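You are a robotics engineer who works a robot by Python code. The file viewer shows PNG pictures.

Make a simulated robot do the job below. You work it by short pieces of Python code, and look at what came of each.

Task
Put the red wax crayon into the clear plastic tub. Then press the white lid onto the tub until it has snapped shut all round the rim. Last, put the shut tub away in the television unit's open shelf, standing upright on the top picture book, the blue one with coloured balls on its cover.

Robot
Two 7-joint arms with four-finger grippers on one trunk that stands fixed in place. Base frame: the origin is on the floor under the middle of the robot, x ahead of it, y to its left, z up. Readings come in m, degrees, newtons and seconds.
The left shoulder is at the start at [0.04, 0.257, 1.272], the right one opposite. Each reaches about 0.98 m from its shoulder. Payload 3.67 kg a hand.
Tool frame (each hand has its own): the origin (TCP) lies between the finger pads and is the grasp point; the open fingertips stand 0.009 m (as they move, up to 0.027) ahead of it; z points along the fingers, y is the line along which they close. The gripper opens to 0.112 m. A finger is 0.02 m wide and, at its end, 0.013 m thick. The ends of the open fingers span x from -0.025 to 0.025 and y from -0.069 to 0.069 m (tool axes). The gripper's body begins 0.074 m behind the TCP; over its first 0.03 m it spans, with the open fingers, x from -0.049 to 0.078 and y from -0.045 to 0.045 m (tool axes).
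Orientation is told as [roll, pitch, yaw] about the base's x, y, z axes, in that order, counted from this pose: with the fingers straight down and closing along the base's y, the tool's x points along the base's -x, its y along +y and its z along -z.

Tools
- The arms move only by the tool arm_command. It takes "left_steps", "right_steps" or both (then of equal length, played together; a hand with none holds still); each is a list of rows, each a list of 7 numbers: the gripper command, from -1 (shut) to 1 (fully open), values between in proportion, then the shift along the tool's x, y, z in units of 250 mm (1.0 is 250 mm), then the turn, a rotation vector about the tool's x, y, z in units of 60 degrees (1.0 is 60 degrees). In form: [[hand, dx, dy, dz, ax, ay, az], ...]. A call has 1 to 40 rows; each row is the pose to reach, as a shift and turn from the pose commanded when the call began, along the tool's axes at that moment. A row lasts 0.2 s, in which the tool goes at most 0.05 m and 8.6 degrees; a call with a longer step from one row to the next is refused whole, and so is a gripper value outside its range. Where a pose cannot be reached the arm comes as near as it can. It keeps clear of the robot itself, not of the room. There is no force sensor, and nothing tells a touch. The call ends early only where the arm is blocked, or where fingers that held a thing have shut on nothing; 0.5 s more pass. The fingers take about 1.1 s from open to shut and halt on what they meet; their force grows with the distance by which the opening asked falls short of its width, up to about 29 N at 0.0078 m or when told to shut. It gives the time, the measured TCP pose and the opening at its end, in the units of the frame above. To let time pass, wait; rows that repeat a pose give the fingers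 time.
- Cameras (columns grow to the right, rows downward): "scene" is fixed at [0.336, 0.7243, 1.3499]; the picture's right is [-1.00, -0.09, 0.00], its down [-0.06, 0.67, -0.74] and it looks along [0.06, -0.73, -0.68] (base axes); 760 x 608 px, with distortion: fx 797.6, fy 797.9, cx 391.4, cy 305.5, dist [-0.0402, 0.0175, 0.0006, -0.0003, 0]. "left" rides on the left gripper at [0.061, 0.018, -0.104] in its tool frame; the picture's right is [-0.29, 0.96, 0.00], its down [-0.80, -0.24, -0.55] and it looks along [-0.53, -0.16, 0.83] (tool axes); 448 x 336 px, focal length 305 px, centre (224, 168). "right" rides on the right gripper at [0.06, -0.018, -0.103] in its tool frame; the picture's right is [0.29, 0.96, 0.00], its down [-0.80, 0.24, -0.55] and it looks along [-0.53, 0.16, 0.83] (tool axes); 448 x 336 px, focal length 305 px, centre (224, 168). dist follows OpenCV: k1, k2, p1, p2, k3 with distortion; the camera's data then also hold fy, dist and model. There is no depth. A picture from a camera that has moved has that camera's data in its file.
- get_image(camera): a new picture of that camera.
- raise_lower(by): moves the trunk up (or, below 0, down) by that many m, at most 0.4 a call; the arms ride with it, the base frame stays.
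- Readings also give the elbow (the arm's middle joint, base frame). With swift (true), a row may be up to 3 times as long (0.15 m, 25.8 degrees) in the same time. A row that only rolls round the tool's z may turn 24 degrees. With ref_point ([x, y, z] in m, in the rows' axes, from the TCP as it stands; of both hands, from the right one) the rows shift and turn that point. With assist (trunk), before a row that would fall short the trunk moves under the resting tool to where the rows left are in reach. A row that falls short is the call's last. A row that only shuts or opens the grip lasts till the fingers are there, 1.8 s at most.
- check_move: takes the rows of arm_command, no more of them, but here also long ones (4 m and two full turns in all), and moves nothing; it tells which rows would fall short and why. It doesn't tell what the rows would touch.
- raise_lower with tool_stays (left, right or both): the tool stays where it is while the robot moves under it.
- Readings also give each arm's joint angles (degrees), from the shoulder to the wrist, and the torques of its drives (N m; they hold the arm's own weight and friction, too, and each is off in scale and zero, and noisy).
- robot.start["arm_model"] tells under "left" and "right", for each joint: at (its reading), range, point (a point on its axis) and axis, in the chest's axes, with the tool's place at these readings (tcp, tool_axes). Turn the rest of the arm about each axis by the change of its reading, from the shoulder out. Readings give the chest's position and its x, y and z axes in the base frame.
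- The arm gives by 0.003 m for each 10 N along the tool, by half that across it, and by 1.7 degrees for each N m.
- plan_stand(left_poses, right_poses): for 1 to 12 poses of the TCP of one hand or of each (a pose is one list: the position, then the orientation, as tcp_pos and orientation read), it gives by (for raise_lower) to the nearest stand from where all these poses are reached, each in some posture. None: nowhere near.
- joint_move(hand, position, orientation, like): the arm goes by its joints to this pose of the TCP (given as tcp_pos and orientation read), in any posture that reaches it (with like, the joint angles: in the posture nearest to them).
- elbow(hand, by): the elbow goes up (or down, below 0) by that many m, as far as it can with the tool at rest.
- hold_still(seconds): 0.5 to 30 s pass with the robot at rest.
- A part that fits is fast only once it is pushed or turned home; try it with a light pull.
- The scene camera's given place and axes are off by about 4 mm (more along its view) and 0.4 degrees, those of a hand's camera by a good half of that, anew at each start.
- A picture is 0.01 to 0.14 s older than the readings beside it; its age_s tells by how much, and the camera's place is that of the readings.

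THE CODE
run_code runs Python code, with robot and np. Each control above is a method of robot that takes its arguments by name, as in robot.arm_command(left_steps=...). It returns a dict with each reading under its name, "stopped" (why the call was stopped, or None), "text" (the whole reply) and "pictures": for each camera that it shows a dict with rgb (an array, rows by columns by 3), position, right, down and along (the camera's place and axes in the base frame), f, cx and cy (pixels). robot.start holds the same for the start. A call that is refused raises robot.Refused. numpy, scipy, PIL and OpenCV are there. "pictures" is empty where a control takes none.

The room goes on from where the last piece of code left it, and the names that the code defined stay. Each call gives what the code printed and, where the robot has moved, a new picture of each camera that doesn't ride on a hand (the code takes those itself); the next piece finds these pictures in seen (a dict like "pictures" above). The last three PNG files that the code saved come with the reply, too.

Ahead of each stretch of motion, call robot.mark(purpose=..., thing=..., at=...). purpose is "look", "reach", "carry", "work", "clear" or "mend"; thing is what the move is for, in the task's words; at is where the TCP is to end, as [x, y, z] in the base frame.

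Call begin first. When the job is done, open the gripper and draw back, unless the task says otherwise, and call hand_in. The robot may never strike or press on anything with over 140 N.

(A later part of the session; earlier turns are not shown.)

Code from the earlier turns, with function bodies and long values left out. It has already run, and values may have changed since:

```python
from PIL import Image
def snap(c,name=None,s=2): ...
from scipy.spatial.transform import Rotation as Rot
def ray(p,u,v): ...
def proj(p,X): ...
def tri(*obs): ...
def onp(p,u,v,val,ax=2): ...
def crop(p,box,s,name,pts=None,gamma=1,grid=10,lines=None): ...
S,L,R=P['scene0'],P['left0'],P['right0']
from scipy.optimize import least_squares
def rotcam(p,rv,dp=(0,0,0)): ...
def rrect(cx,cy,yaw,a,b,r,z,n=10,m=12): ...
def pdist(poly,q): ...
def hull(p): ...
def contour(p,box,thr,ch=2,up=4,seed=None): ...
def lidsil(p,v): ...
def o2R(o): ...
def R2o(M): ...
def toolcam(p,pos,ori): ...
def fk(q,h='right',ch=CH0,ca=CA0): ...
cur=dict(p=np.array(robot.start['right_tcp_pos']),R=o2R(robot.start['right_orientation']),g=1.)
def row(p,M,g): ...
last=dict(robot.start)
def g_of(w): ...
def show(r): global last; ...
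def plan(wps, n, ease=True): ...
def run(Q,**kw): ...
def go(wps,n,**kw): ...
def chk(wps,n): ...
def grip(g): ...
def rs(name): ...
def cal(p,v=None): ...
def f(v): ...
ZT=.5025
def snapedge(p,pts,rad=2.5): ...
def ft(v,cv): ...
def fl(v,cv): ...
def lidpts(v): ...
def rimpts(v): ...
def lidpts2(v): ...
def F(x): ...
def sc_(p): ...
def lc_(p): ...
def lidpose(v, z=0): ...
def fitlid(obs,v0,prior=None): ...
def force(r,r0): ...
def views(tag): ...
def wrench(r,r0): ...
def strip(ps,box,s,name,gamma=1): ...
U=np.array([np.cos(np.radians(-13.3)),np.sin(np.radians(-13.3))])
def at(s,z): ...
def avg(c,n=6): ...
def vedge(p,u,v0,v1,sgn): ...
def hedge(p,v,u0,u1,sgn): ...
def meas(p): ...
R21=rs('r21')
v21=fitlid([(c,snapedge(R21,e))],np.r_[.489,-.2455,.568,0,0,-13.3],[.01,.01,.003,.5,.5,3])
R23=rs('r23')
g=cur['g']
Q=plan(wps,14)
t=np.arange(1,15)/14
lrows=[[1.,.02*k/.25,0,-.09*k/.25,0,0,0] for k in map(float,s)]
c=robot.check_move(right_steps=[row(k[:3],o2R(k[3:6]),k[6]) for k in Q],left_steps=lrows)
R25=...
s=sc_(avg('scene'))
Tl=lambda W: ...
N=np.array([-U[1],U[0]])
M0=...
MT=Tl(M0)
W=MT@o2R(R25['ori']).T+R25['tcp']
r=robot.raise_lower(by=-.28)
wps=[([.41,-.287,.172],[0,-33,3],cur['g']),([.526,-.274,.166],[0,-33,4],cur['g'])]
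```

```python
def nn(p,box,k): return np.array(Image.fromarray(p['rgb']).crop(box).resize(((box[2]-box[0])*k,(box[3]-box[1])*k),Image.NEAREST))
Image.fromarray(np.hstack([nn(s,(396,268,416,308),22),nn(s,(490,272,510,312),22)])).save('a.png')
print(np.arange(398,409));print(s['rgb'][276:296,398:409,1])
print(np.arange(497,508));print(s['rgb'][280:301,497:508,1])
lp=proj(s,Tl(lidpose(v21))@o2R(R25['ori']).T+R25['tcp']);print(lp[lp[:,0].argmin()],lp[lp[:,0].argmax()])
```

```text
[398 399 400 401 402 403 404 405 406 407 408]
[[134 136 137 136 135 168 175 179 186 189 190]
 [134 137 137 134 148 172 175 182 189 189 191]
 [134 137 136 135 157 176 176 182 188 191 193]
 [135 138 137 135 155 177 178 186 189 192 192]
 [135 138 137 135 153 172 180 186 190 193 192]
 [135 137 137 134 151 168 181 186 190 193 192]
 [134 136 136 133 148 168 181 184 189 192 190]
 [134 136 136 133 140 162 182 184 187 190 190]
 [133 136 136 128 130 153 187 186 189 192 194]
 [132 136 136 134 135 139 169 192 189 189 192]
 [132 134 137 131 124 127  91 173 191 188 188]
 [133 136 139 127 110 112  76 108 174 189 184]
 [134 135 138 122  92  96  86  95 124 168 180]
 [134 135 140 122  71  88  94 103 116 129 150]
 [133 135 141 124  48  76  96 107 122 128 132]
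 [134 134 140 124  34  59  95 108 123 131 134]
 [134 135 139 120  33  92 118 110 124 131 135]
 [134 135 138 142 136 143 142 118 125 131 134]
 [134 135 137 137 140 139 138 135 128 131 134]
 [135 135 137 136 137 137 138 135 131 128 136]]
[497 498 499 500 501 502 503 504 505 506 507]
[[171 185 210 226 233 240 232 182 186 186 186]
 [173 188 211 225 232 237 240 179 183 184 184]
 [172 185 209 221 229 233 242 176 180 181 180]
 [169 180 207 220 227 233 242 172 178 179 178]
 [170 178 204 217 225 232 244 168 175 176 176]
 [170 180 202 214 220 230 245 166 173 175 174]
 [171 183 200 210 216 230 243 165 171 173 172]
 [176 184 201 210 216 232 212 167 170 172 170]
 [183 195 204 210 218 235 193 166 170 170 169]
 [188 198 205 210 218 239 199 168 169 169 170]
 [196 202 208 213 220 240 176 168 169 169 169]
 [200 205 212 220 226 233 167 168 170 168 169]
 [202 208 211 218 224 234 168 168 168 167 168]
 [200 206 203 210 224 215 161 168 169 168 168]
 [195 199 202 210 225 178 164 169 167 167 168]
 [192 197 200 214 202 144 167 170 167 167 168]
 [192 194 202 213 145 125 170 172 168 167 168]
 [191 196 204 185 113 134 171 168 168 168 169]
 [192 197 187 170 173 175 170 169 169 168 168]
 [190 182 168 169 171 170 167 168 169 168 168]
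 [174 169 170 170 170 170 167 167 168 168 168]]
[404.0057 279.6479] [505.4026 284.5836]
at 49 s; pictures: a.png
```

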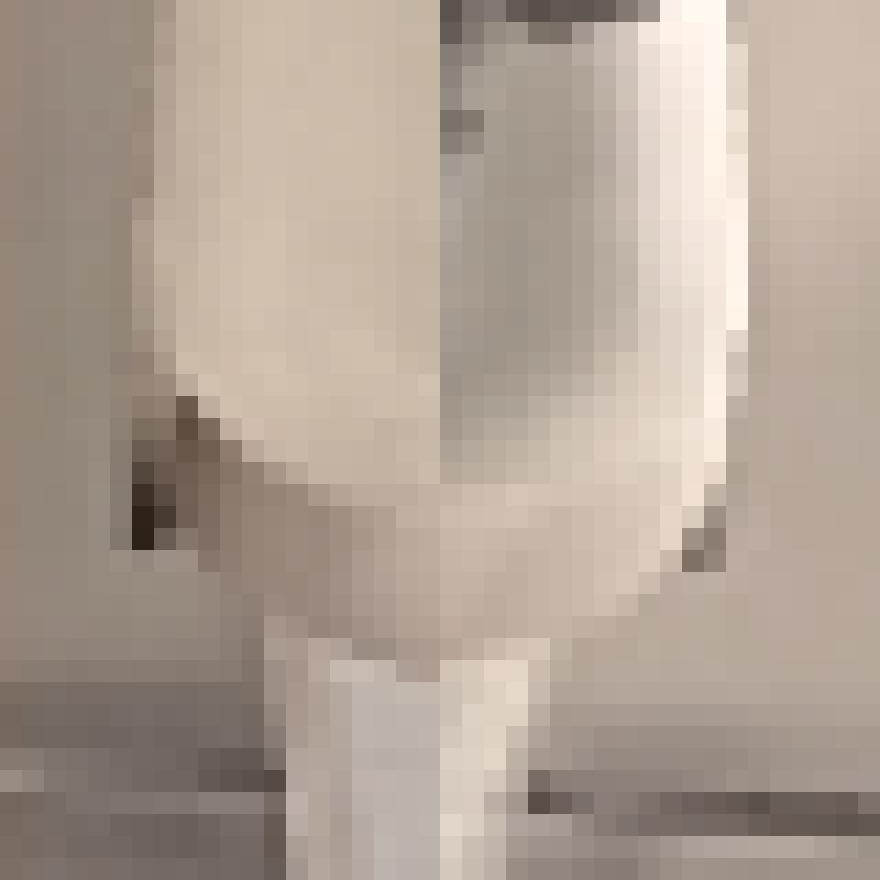

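```python
def ik(p,o,q3,q0,ch):
    def fn(q):
        x,M,_,_=fk(q,ch=ch);return np.r_[(x-p)*1000,Rot.from_matrix(M@o2R(o).T).as_rotvec(degrees=True),q[2]-q3]
    return least_squares(fn,q0).x
def clear(q,ch):
    x,M,pts,_=fk(q,ch=ch);t=np.linspace(0,1,50)[:,None];seg=np.r_[pts[3]+t*(pts[4]-pts[3]),pts[4]+t*(pts[5]-pts[4])]
    return np.hypot(seg[:,0]-.421,seg[:,2]-.483).min().round(3),pts[3].round(3)
ch=np.array(last['chest position']);cl=[]
for q3 in(-25,-40,-60):
    q=ik(np.array([.526,-.274,.168]),[0,-33,4],q3,np.array(last['right_joint angles']),ch);cl.append(clear(q,ch)[0]);print(q.round(),clear(q,ch))
if min(cl)>.08:
    go([([.41,-.287,.173],[0,-33,3],cur['g']),([.515,-.275,.168],[0,-33,4],cur['g']),([.527,-.274,.158],[0,-33,4],cur['g'])],11)
    R27=rs('r27');free=last;print(clear(last['right_joint angles'],np.array(last['chest position'])))
    crop(R27,(0,0,448,336),2,'right',gamma=.6,grid=20)
```

```text
[  6.  16. -25.  54.   8. -22.  18.] (np.float64(0.114), array([ 0.101, -0.337,  0.609]))
[ 10.  22. -40.  54.   6. -22.  36.] (np.float64(0.109), array([ 0.12 , -0.368,  0.622]))
[ 18.  28. -60.  54.   2. -21.  58.] (np.float64(0.1), array([ 0.152, -0.396,  0.643]))
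stopped None t 52.0 
 tcp [0.5256, -0.2733, 0.1596] [0.2, -33.0, 3.7] w 0.0975 cmd [ 0.527 -0.274  0.158] 
 q [16.4, 26.4, -56.8, 53.0, 1.5, -20.0, 56.1] tau [15.7, 6.84, 3.63, 7.52, -0.59, 0.66, 0.05] 
 elbow [0.1496, -0.3898, 0.6387] chest [0.0038, -0.0013, 0.9438] L [0.4862, -0.0238, 0.7753] [0.376, 0.3566, 0.9201]
(np.float64(0.107), array([ 0.148, -0.387,  0.636]))
at 52 s; pictures: scene, right.png
```

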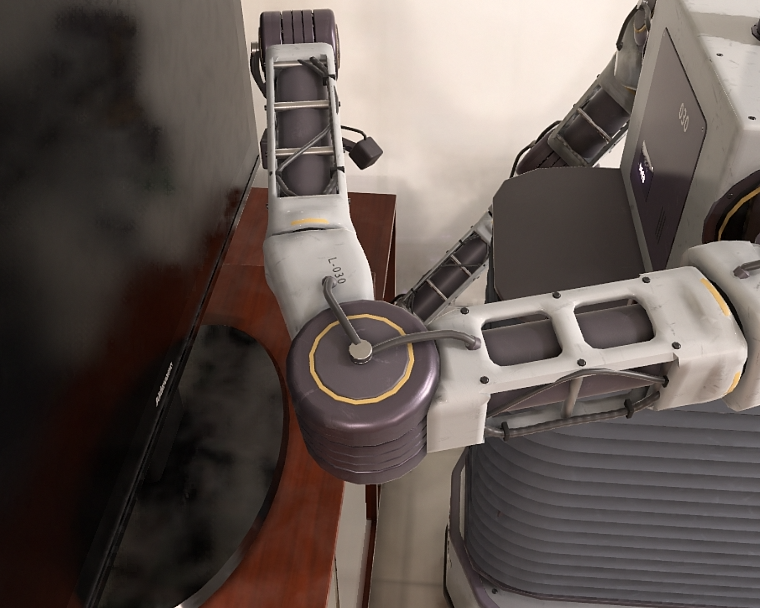

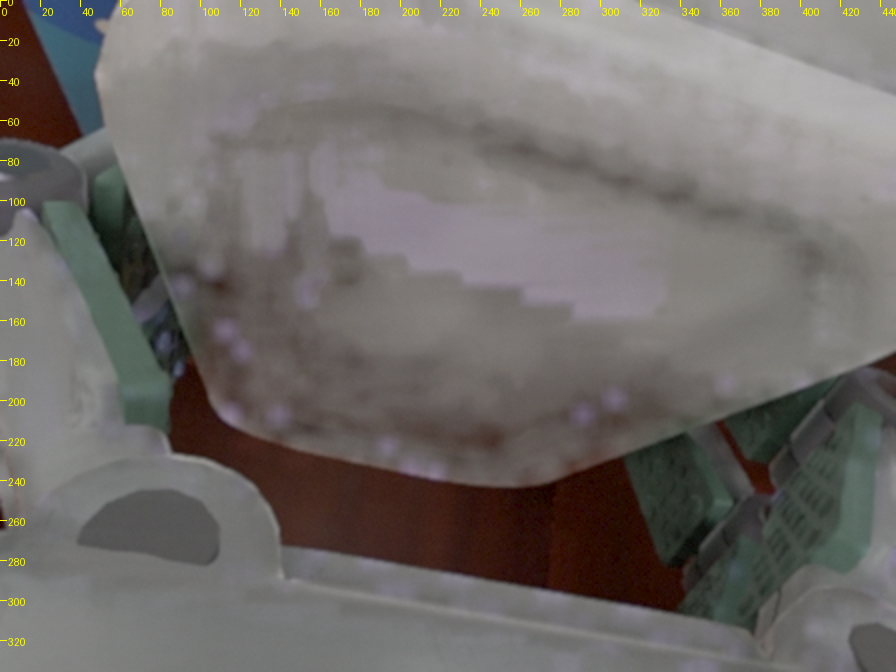

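```python
def blueedge(p,v,u0,u1):
    a=(p['rgb'][v,u0:u1,2].astype(float)/255)**2;d=np.clip(np.diff(a),0,None);i=d.argmax();k=np.arange(max(i-2,0),min(i+3,len(d)));return (d[k]*(k+u0+1)).sum()/d[k].sum(),v+.5
A=np.array([blueedge(R21,v,int(145+v*.157)-5,int(145+v*.157)+4) for v in range(28,120,6)]);k=np.polyfit(A[:,1],A[:,0],1)
o,d1=ray(cal(R21),np.polyval(k,5),5);_,d2=ray(cal(R21),np.polyval(k,120),120);n=np.cross(d1,d2)
for v in(3,15,30,45,60):
    u,w=blueedge(R27,v,int(12+v*.41)-6,int(12+v*.41)+7);o2,d=ray(cal(R27),u,w);print(u,o2+d*((o-o2)@n)/(d@n))
```

```text
13.371616493802176 [ 0.552  -0.3818  0.0978]
18.59690096564114 [ 0.5587 -0.3813  0.0979]
25.314532019704433 [ 0.5683 -0.3806  0.0979]
32.02634508348794 [ 0.5789 -0.3798  0.098 ]
39.248366013071895 [ 0.5917 -0.3791  0.0974]
at 52 s; pictures: none, as the robot has not moved
```

```python
r=go([([.527,-.274,.147],[0,-33,4],cur['g'])],4);print(force(r,free),wrench(r,free))
R28=rs('r28');crop(R28,(0,0,448,336),2,'right',gamma=.6,grid=20)
```

```text
stopped None t 53.0 
 tcp [0.5277, -0.2732, 0.1508] [0.0, -33.3, 3.8] w 0.0975 cmd [ 0.527 -0.274  0.147] 
 q [16.5, 24.5, -56.0, 49.6, -0.2, -18.4, 56.4] tau [13.21, 5.06, 2.08, 5.97, -0.31, 0.48, 0.17] 
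 elbow [0.1526, -0.3797, 0.6348] chest [0.0035, -0.001, 0.9439] L [0.4861, -0.0236, 0.7755] [0.376, 0.3566, 0.9201]
5.6 [-3.86 -1.78 11.74  0.04  0.04  0.13]
at 53 s; pictures: scene, right.png
```

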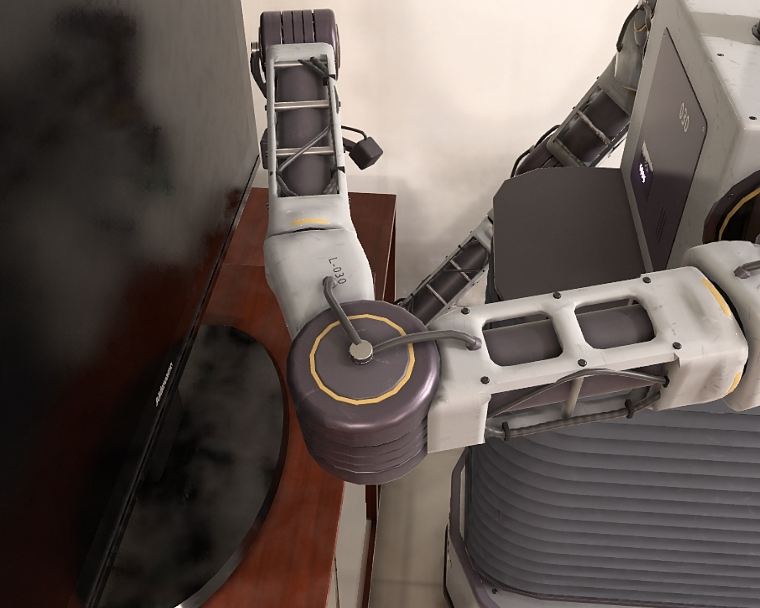

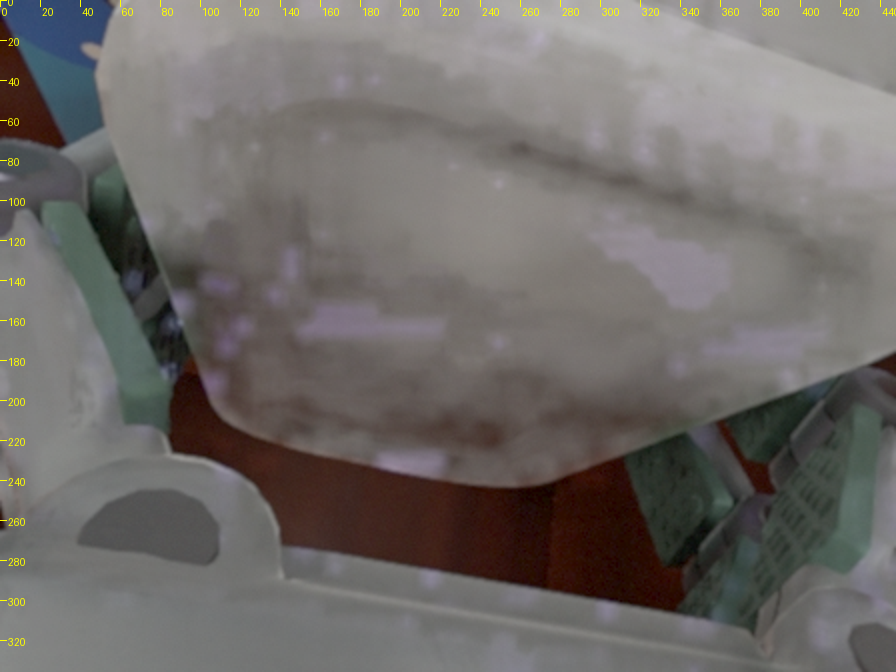

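```python
robot.mark(purpose='clear',thing='shut tub',at=[.35,-.288,.235])
o=[0,-33,4]
Q=plan([([.492,-.2764,.193],o,1),([.42,-.282,.220],o,1),([.35,-.288,.235],o,1)],9);Q[:,6]=1
Q=[np.r_[cur['p'],o,1]]+list(Q)
run(Q)
R29=rs('r29');a=avg('right');R29['rgb']=a['rgb']
W=MT@o2R(R28['ori']).T+R28['tcp']
crop(R29,(0,0,448,336),3,'a',gamma=.7,grid=20);crop(cal(R29),(0,0,448,336),3,'b',W,gamma=.7,grid=20)
```

```text
stopped None t 56.3 
 tcp [0.3483, -0.2873, 0.2351] [0.1, -33.2, 3.8] w 0.1117 cmd [ 0.35  -0.288  0.235] 
 q [-12.2, 47.1, -47.4, 94.9, -17.3, -33.2, 73.2] tau [5.64, 10.9, 2.71, 8.14, -0.65, 0.38, 0.07] 
 elbow [0.0093, -0.4985, 0.6923] chest [0.0034, -0.0017, 0.944] L [0.4863, -0.0238, 0.7752] [0.376, 0.3566, 0.9201]
at 56 s; pictures: scene, right.png, a.png, b.png
```

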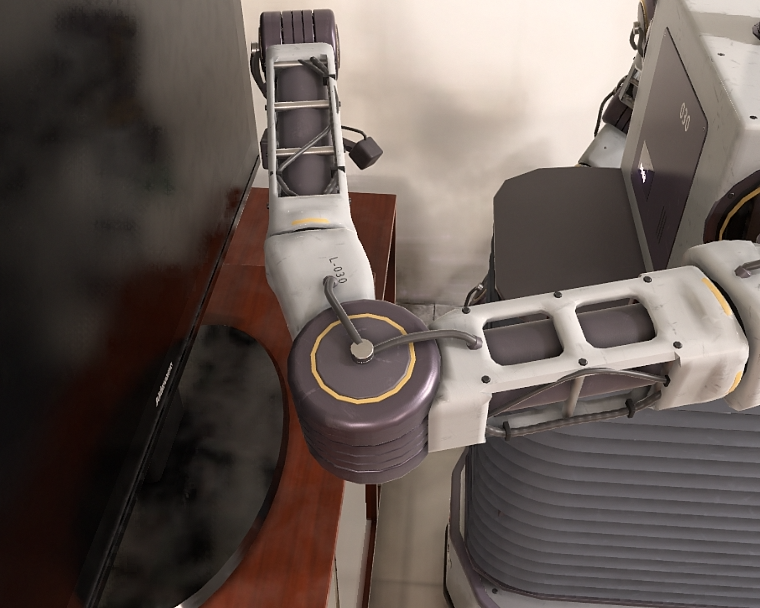

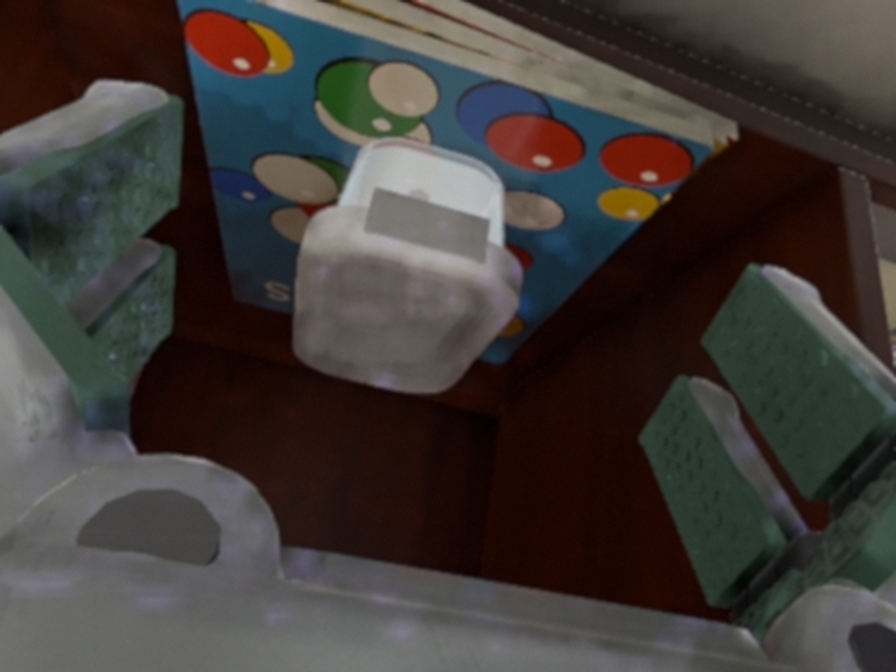

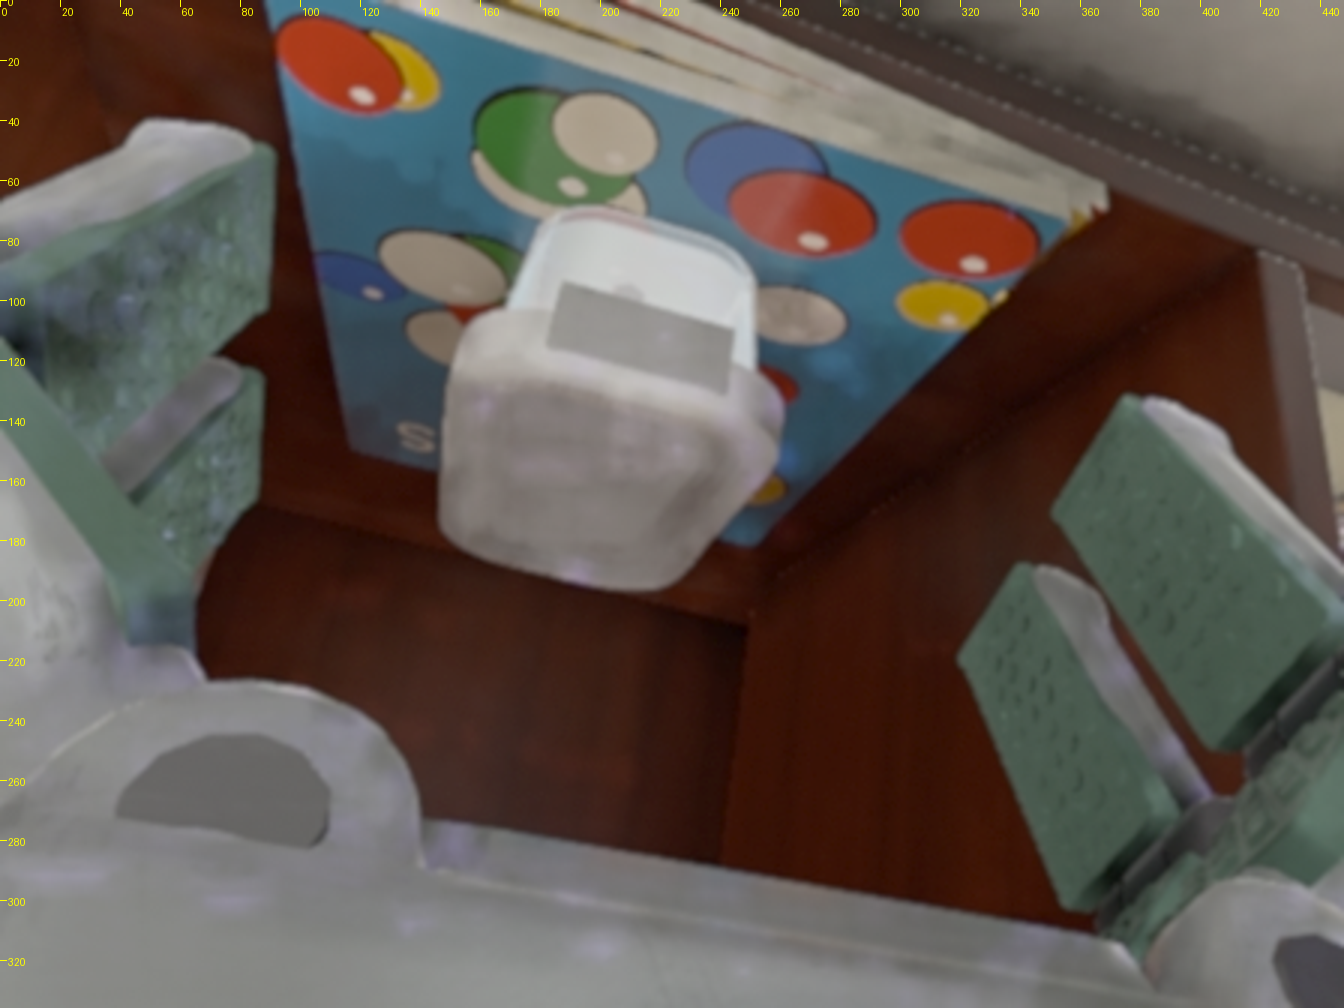

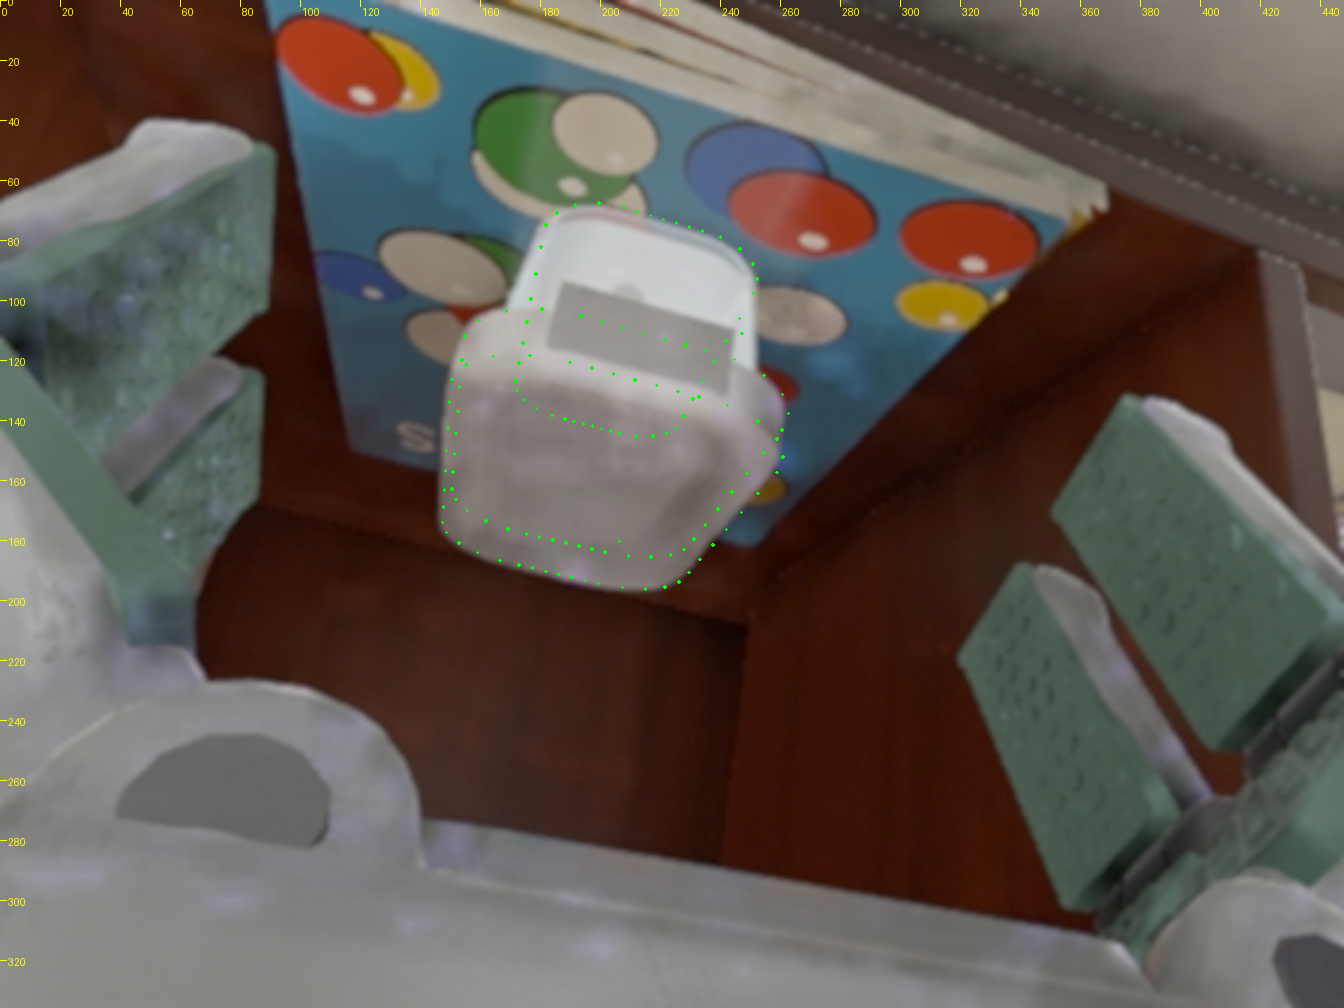

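Request:
hand_in()

```text
Handed in.
```

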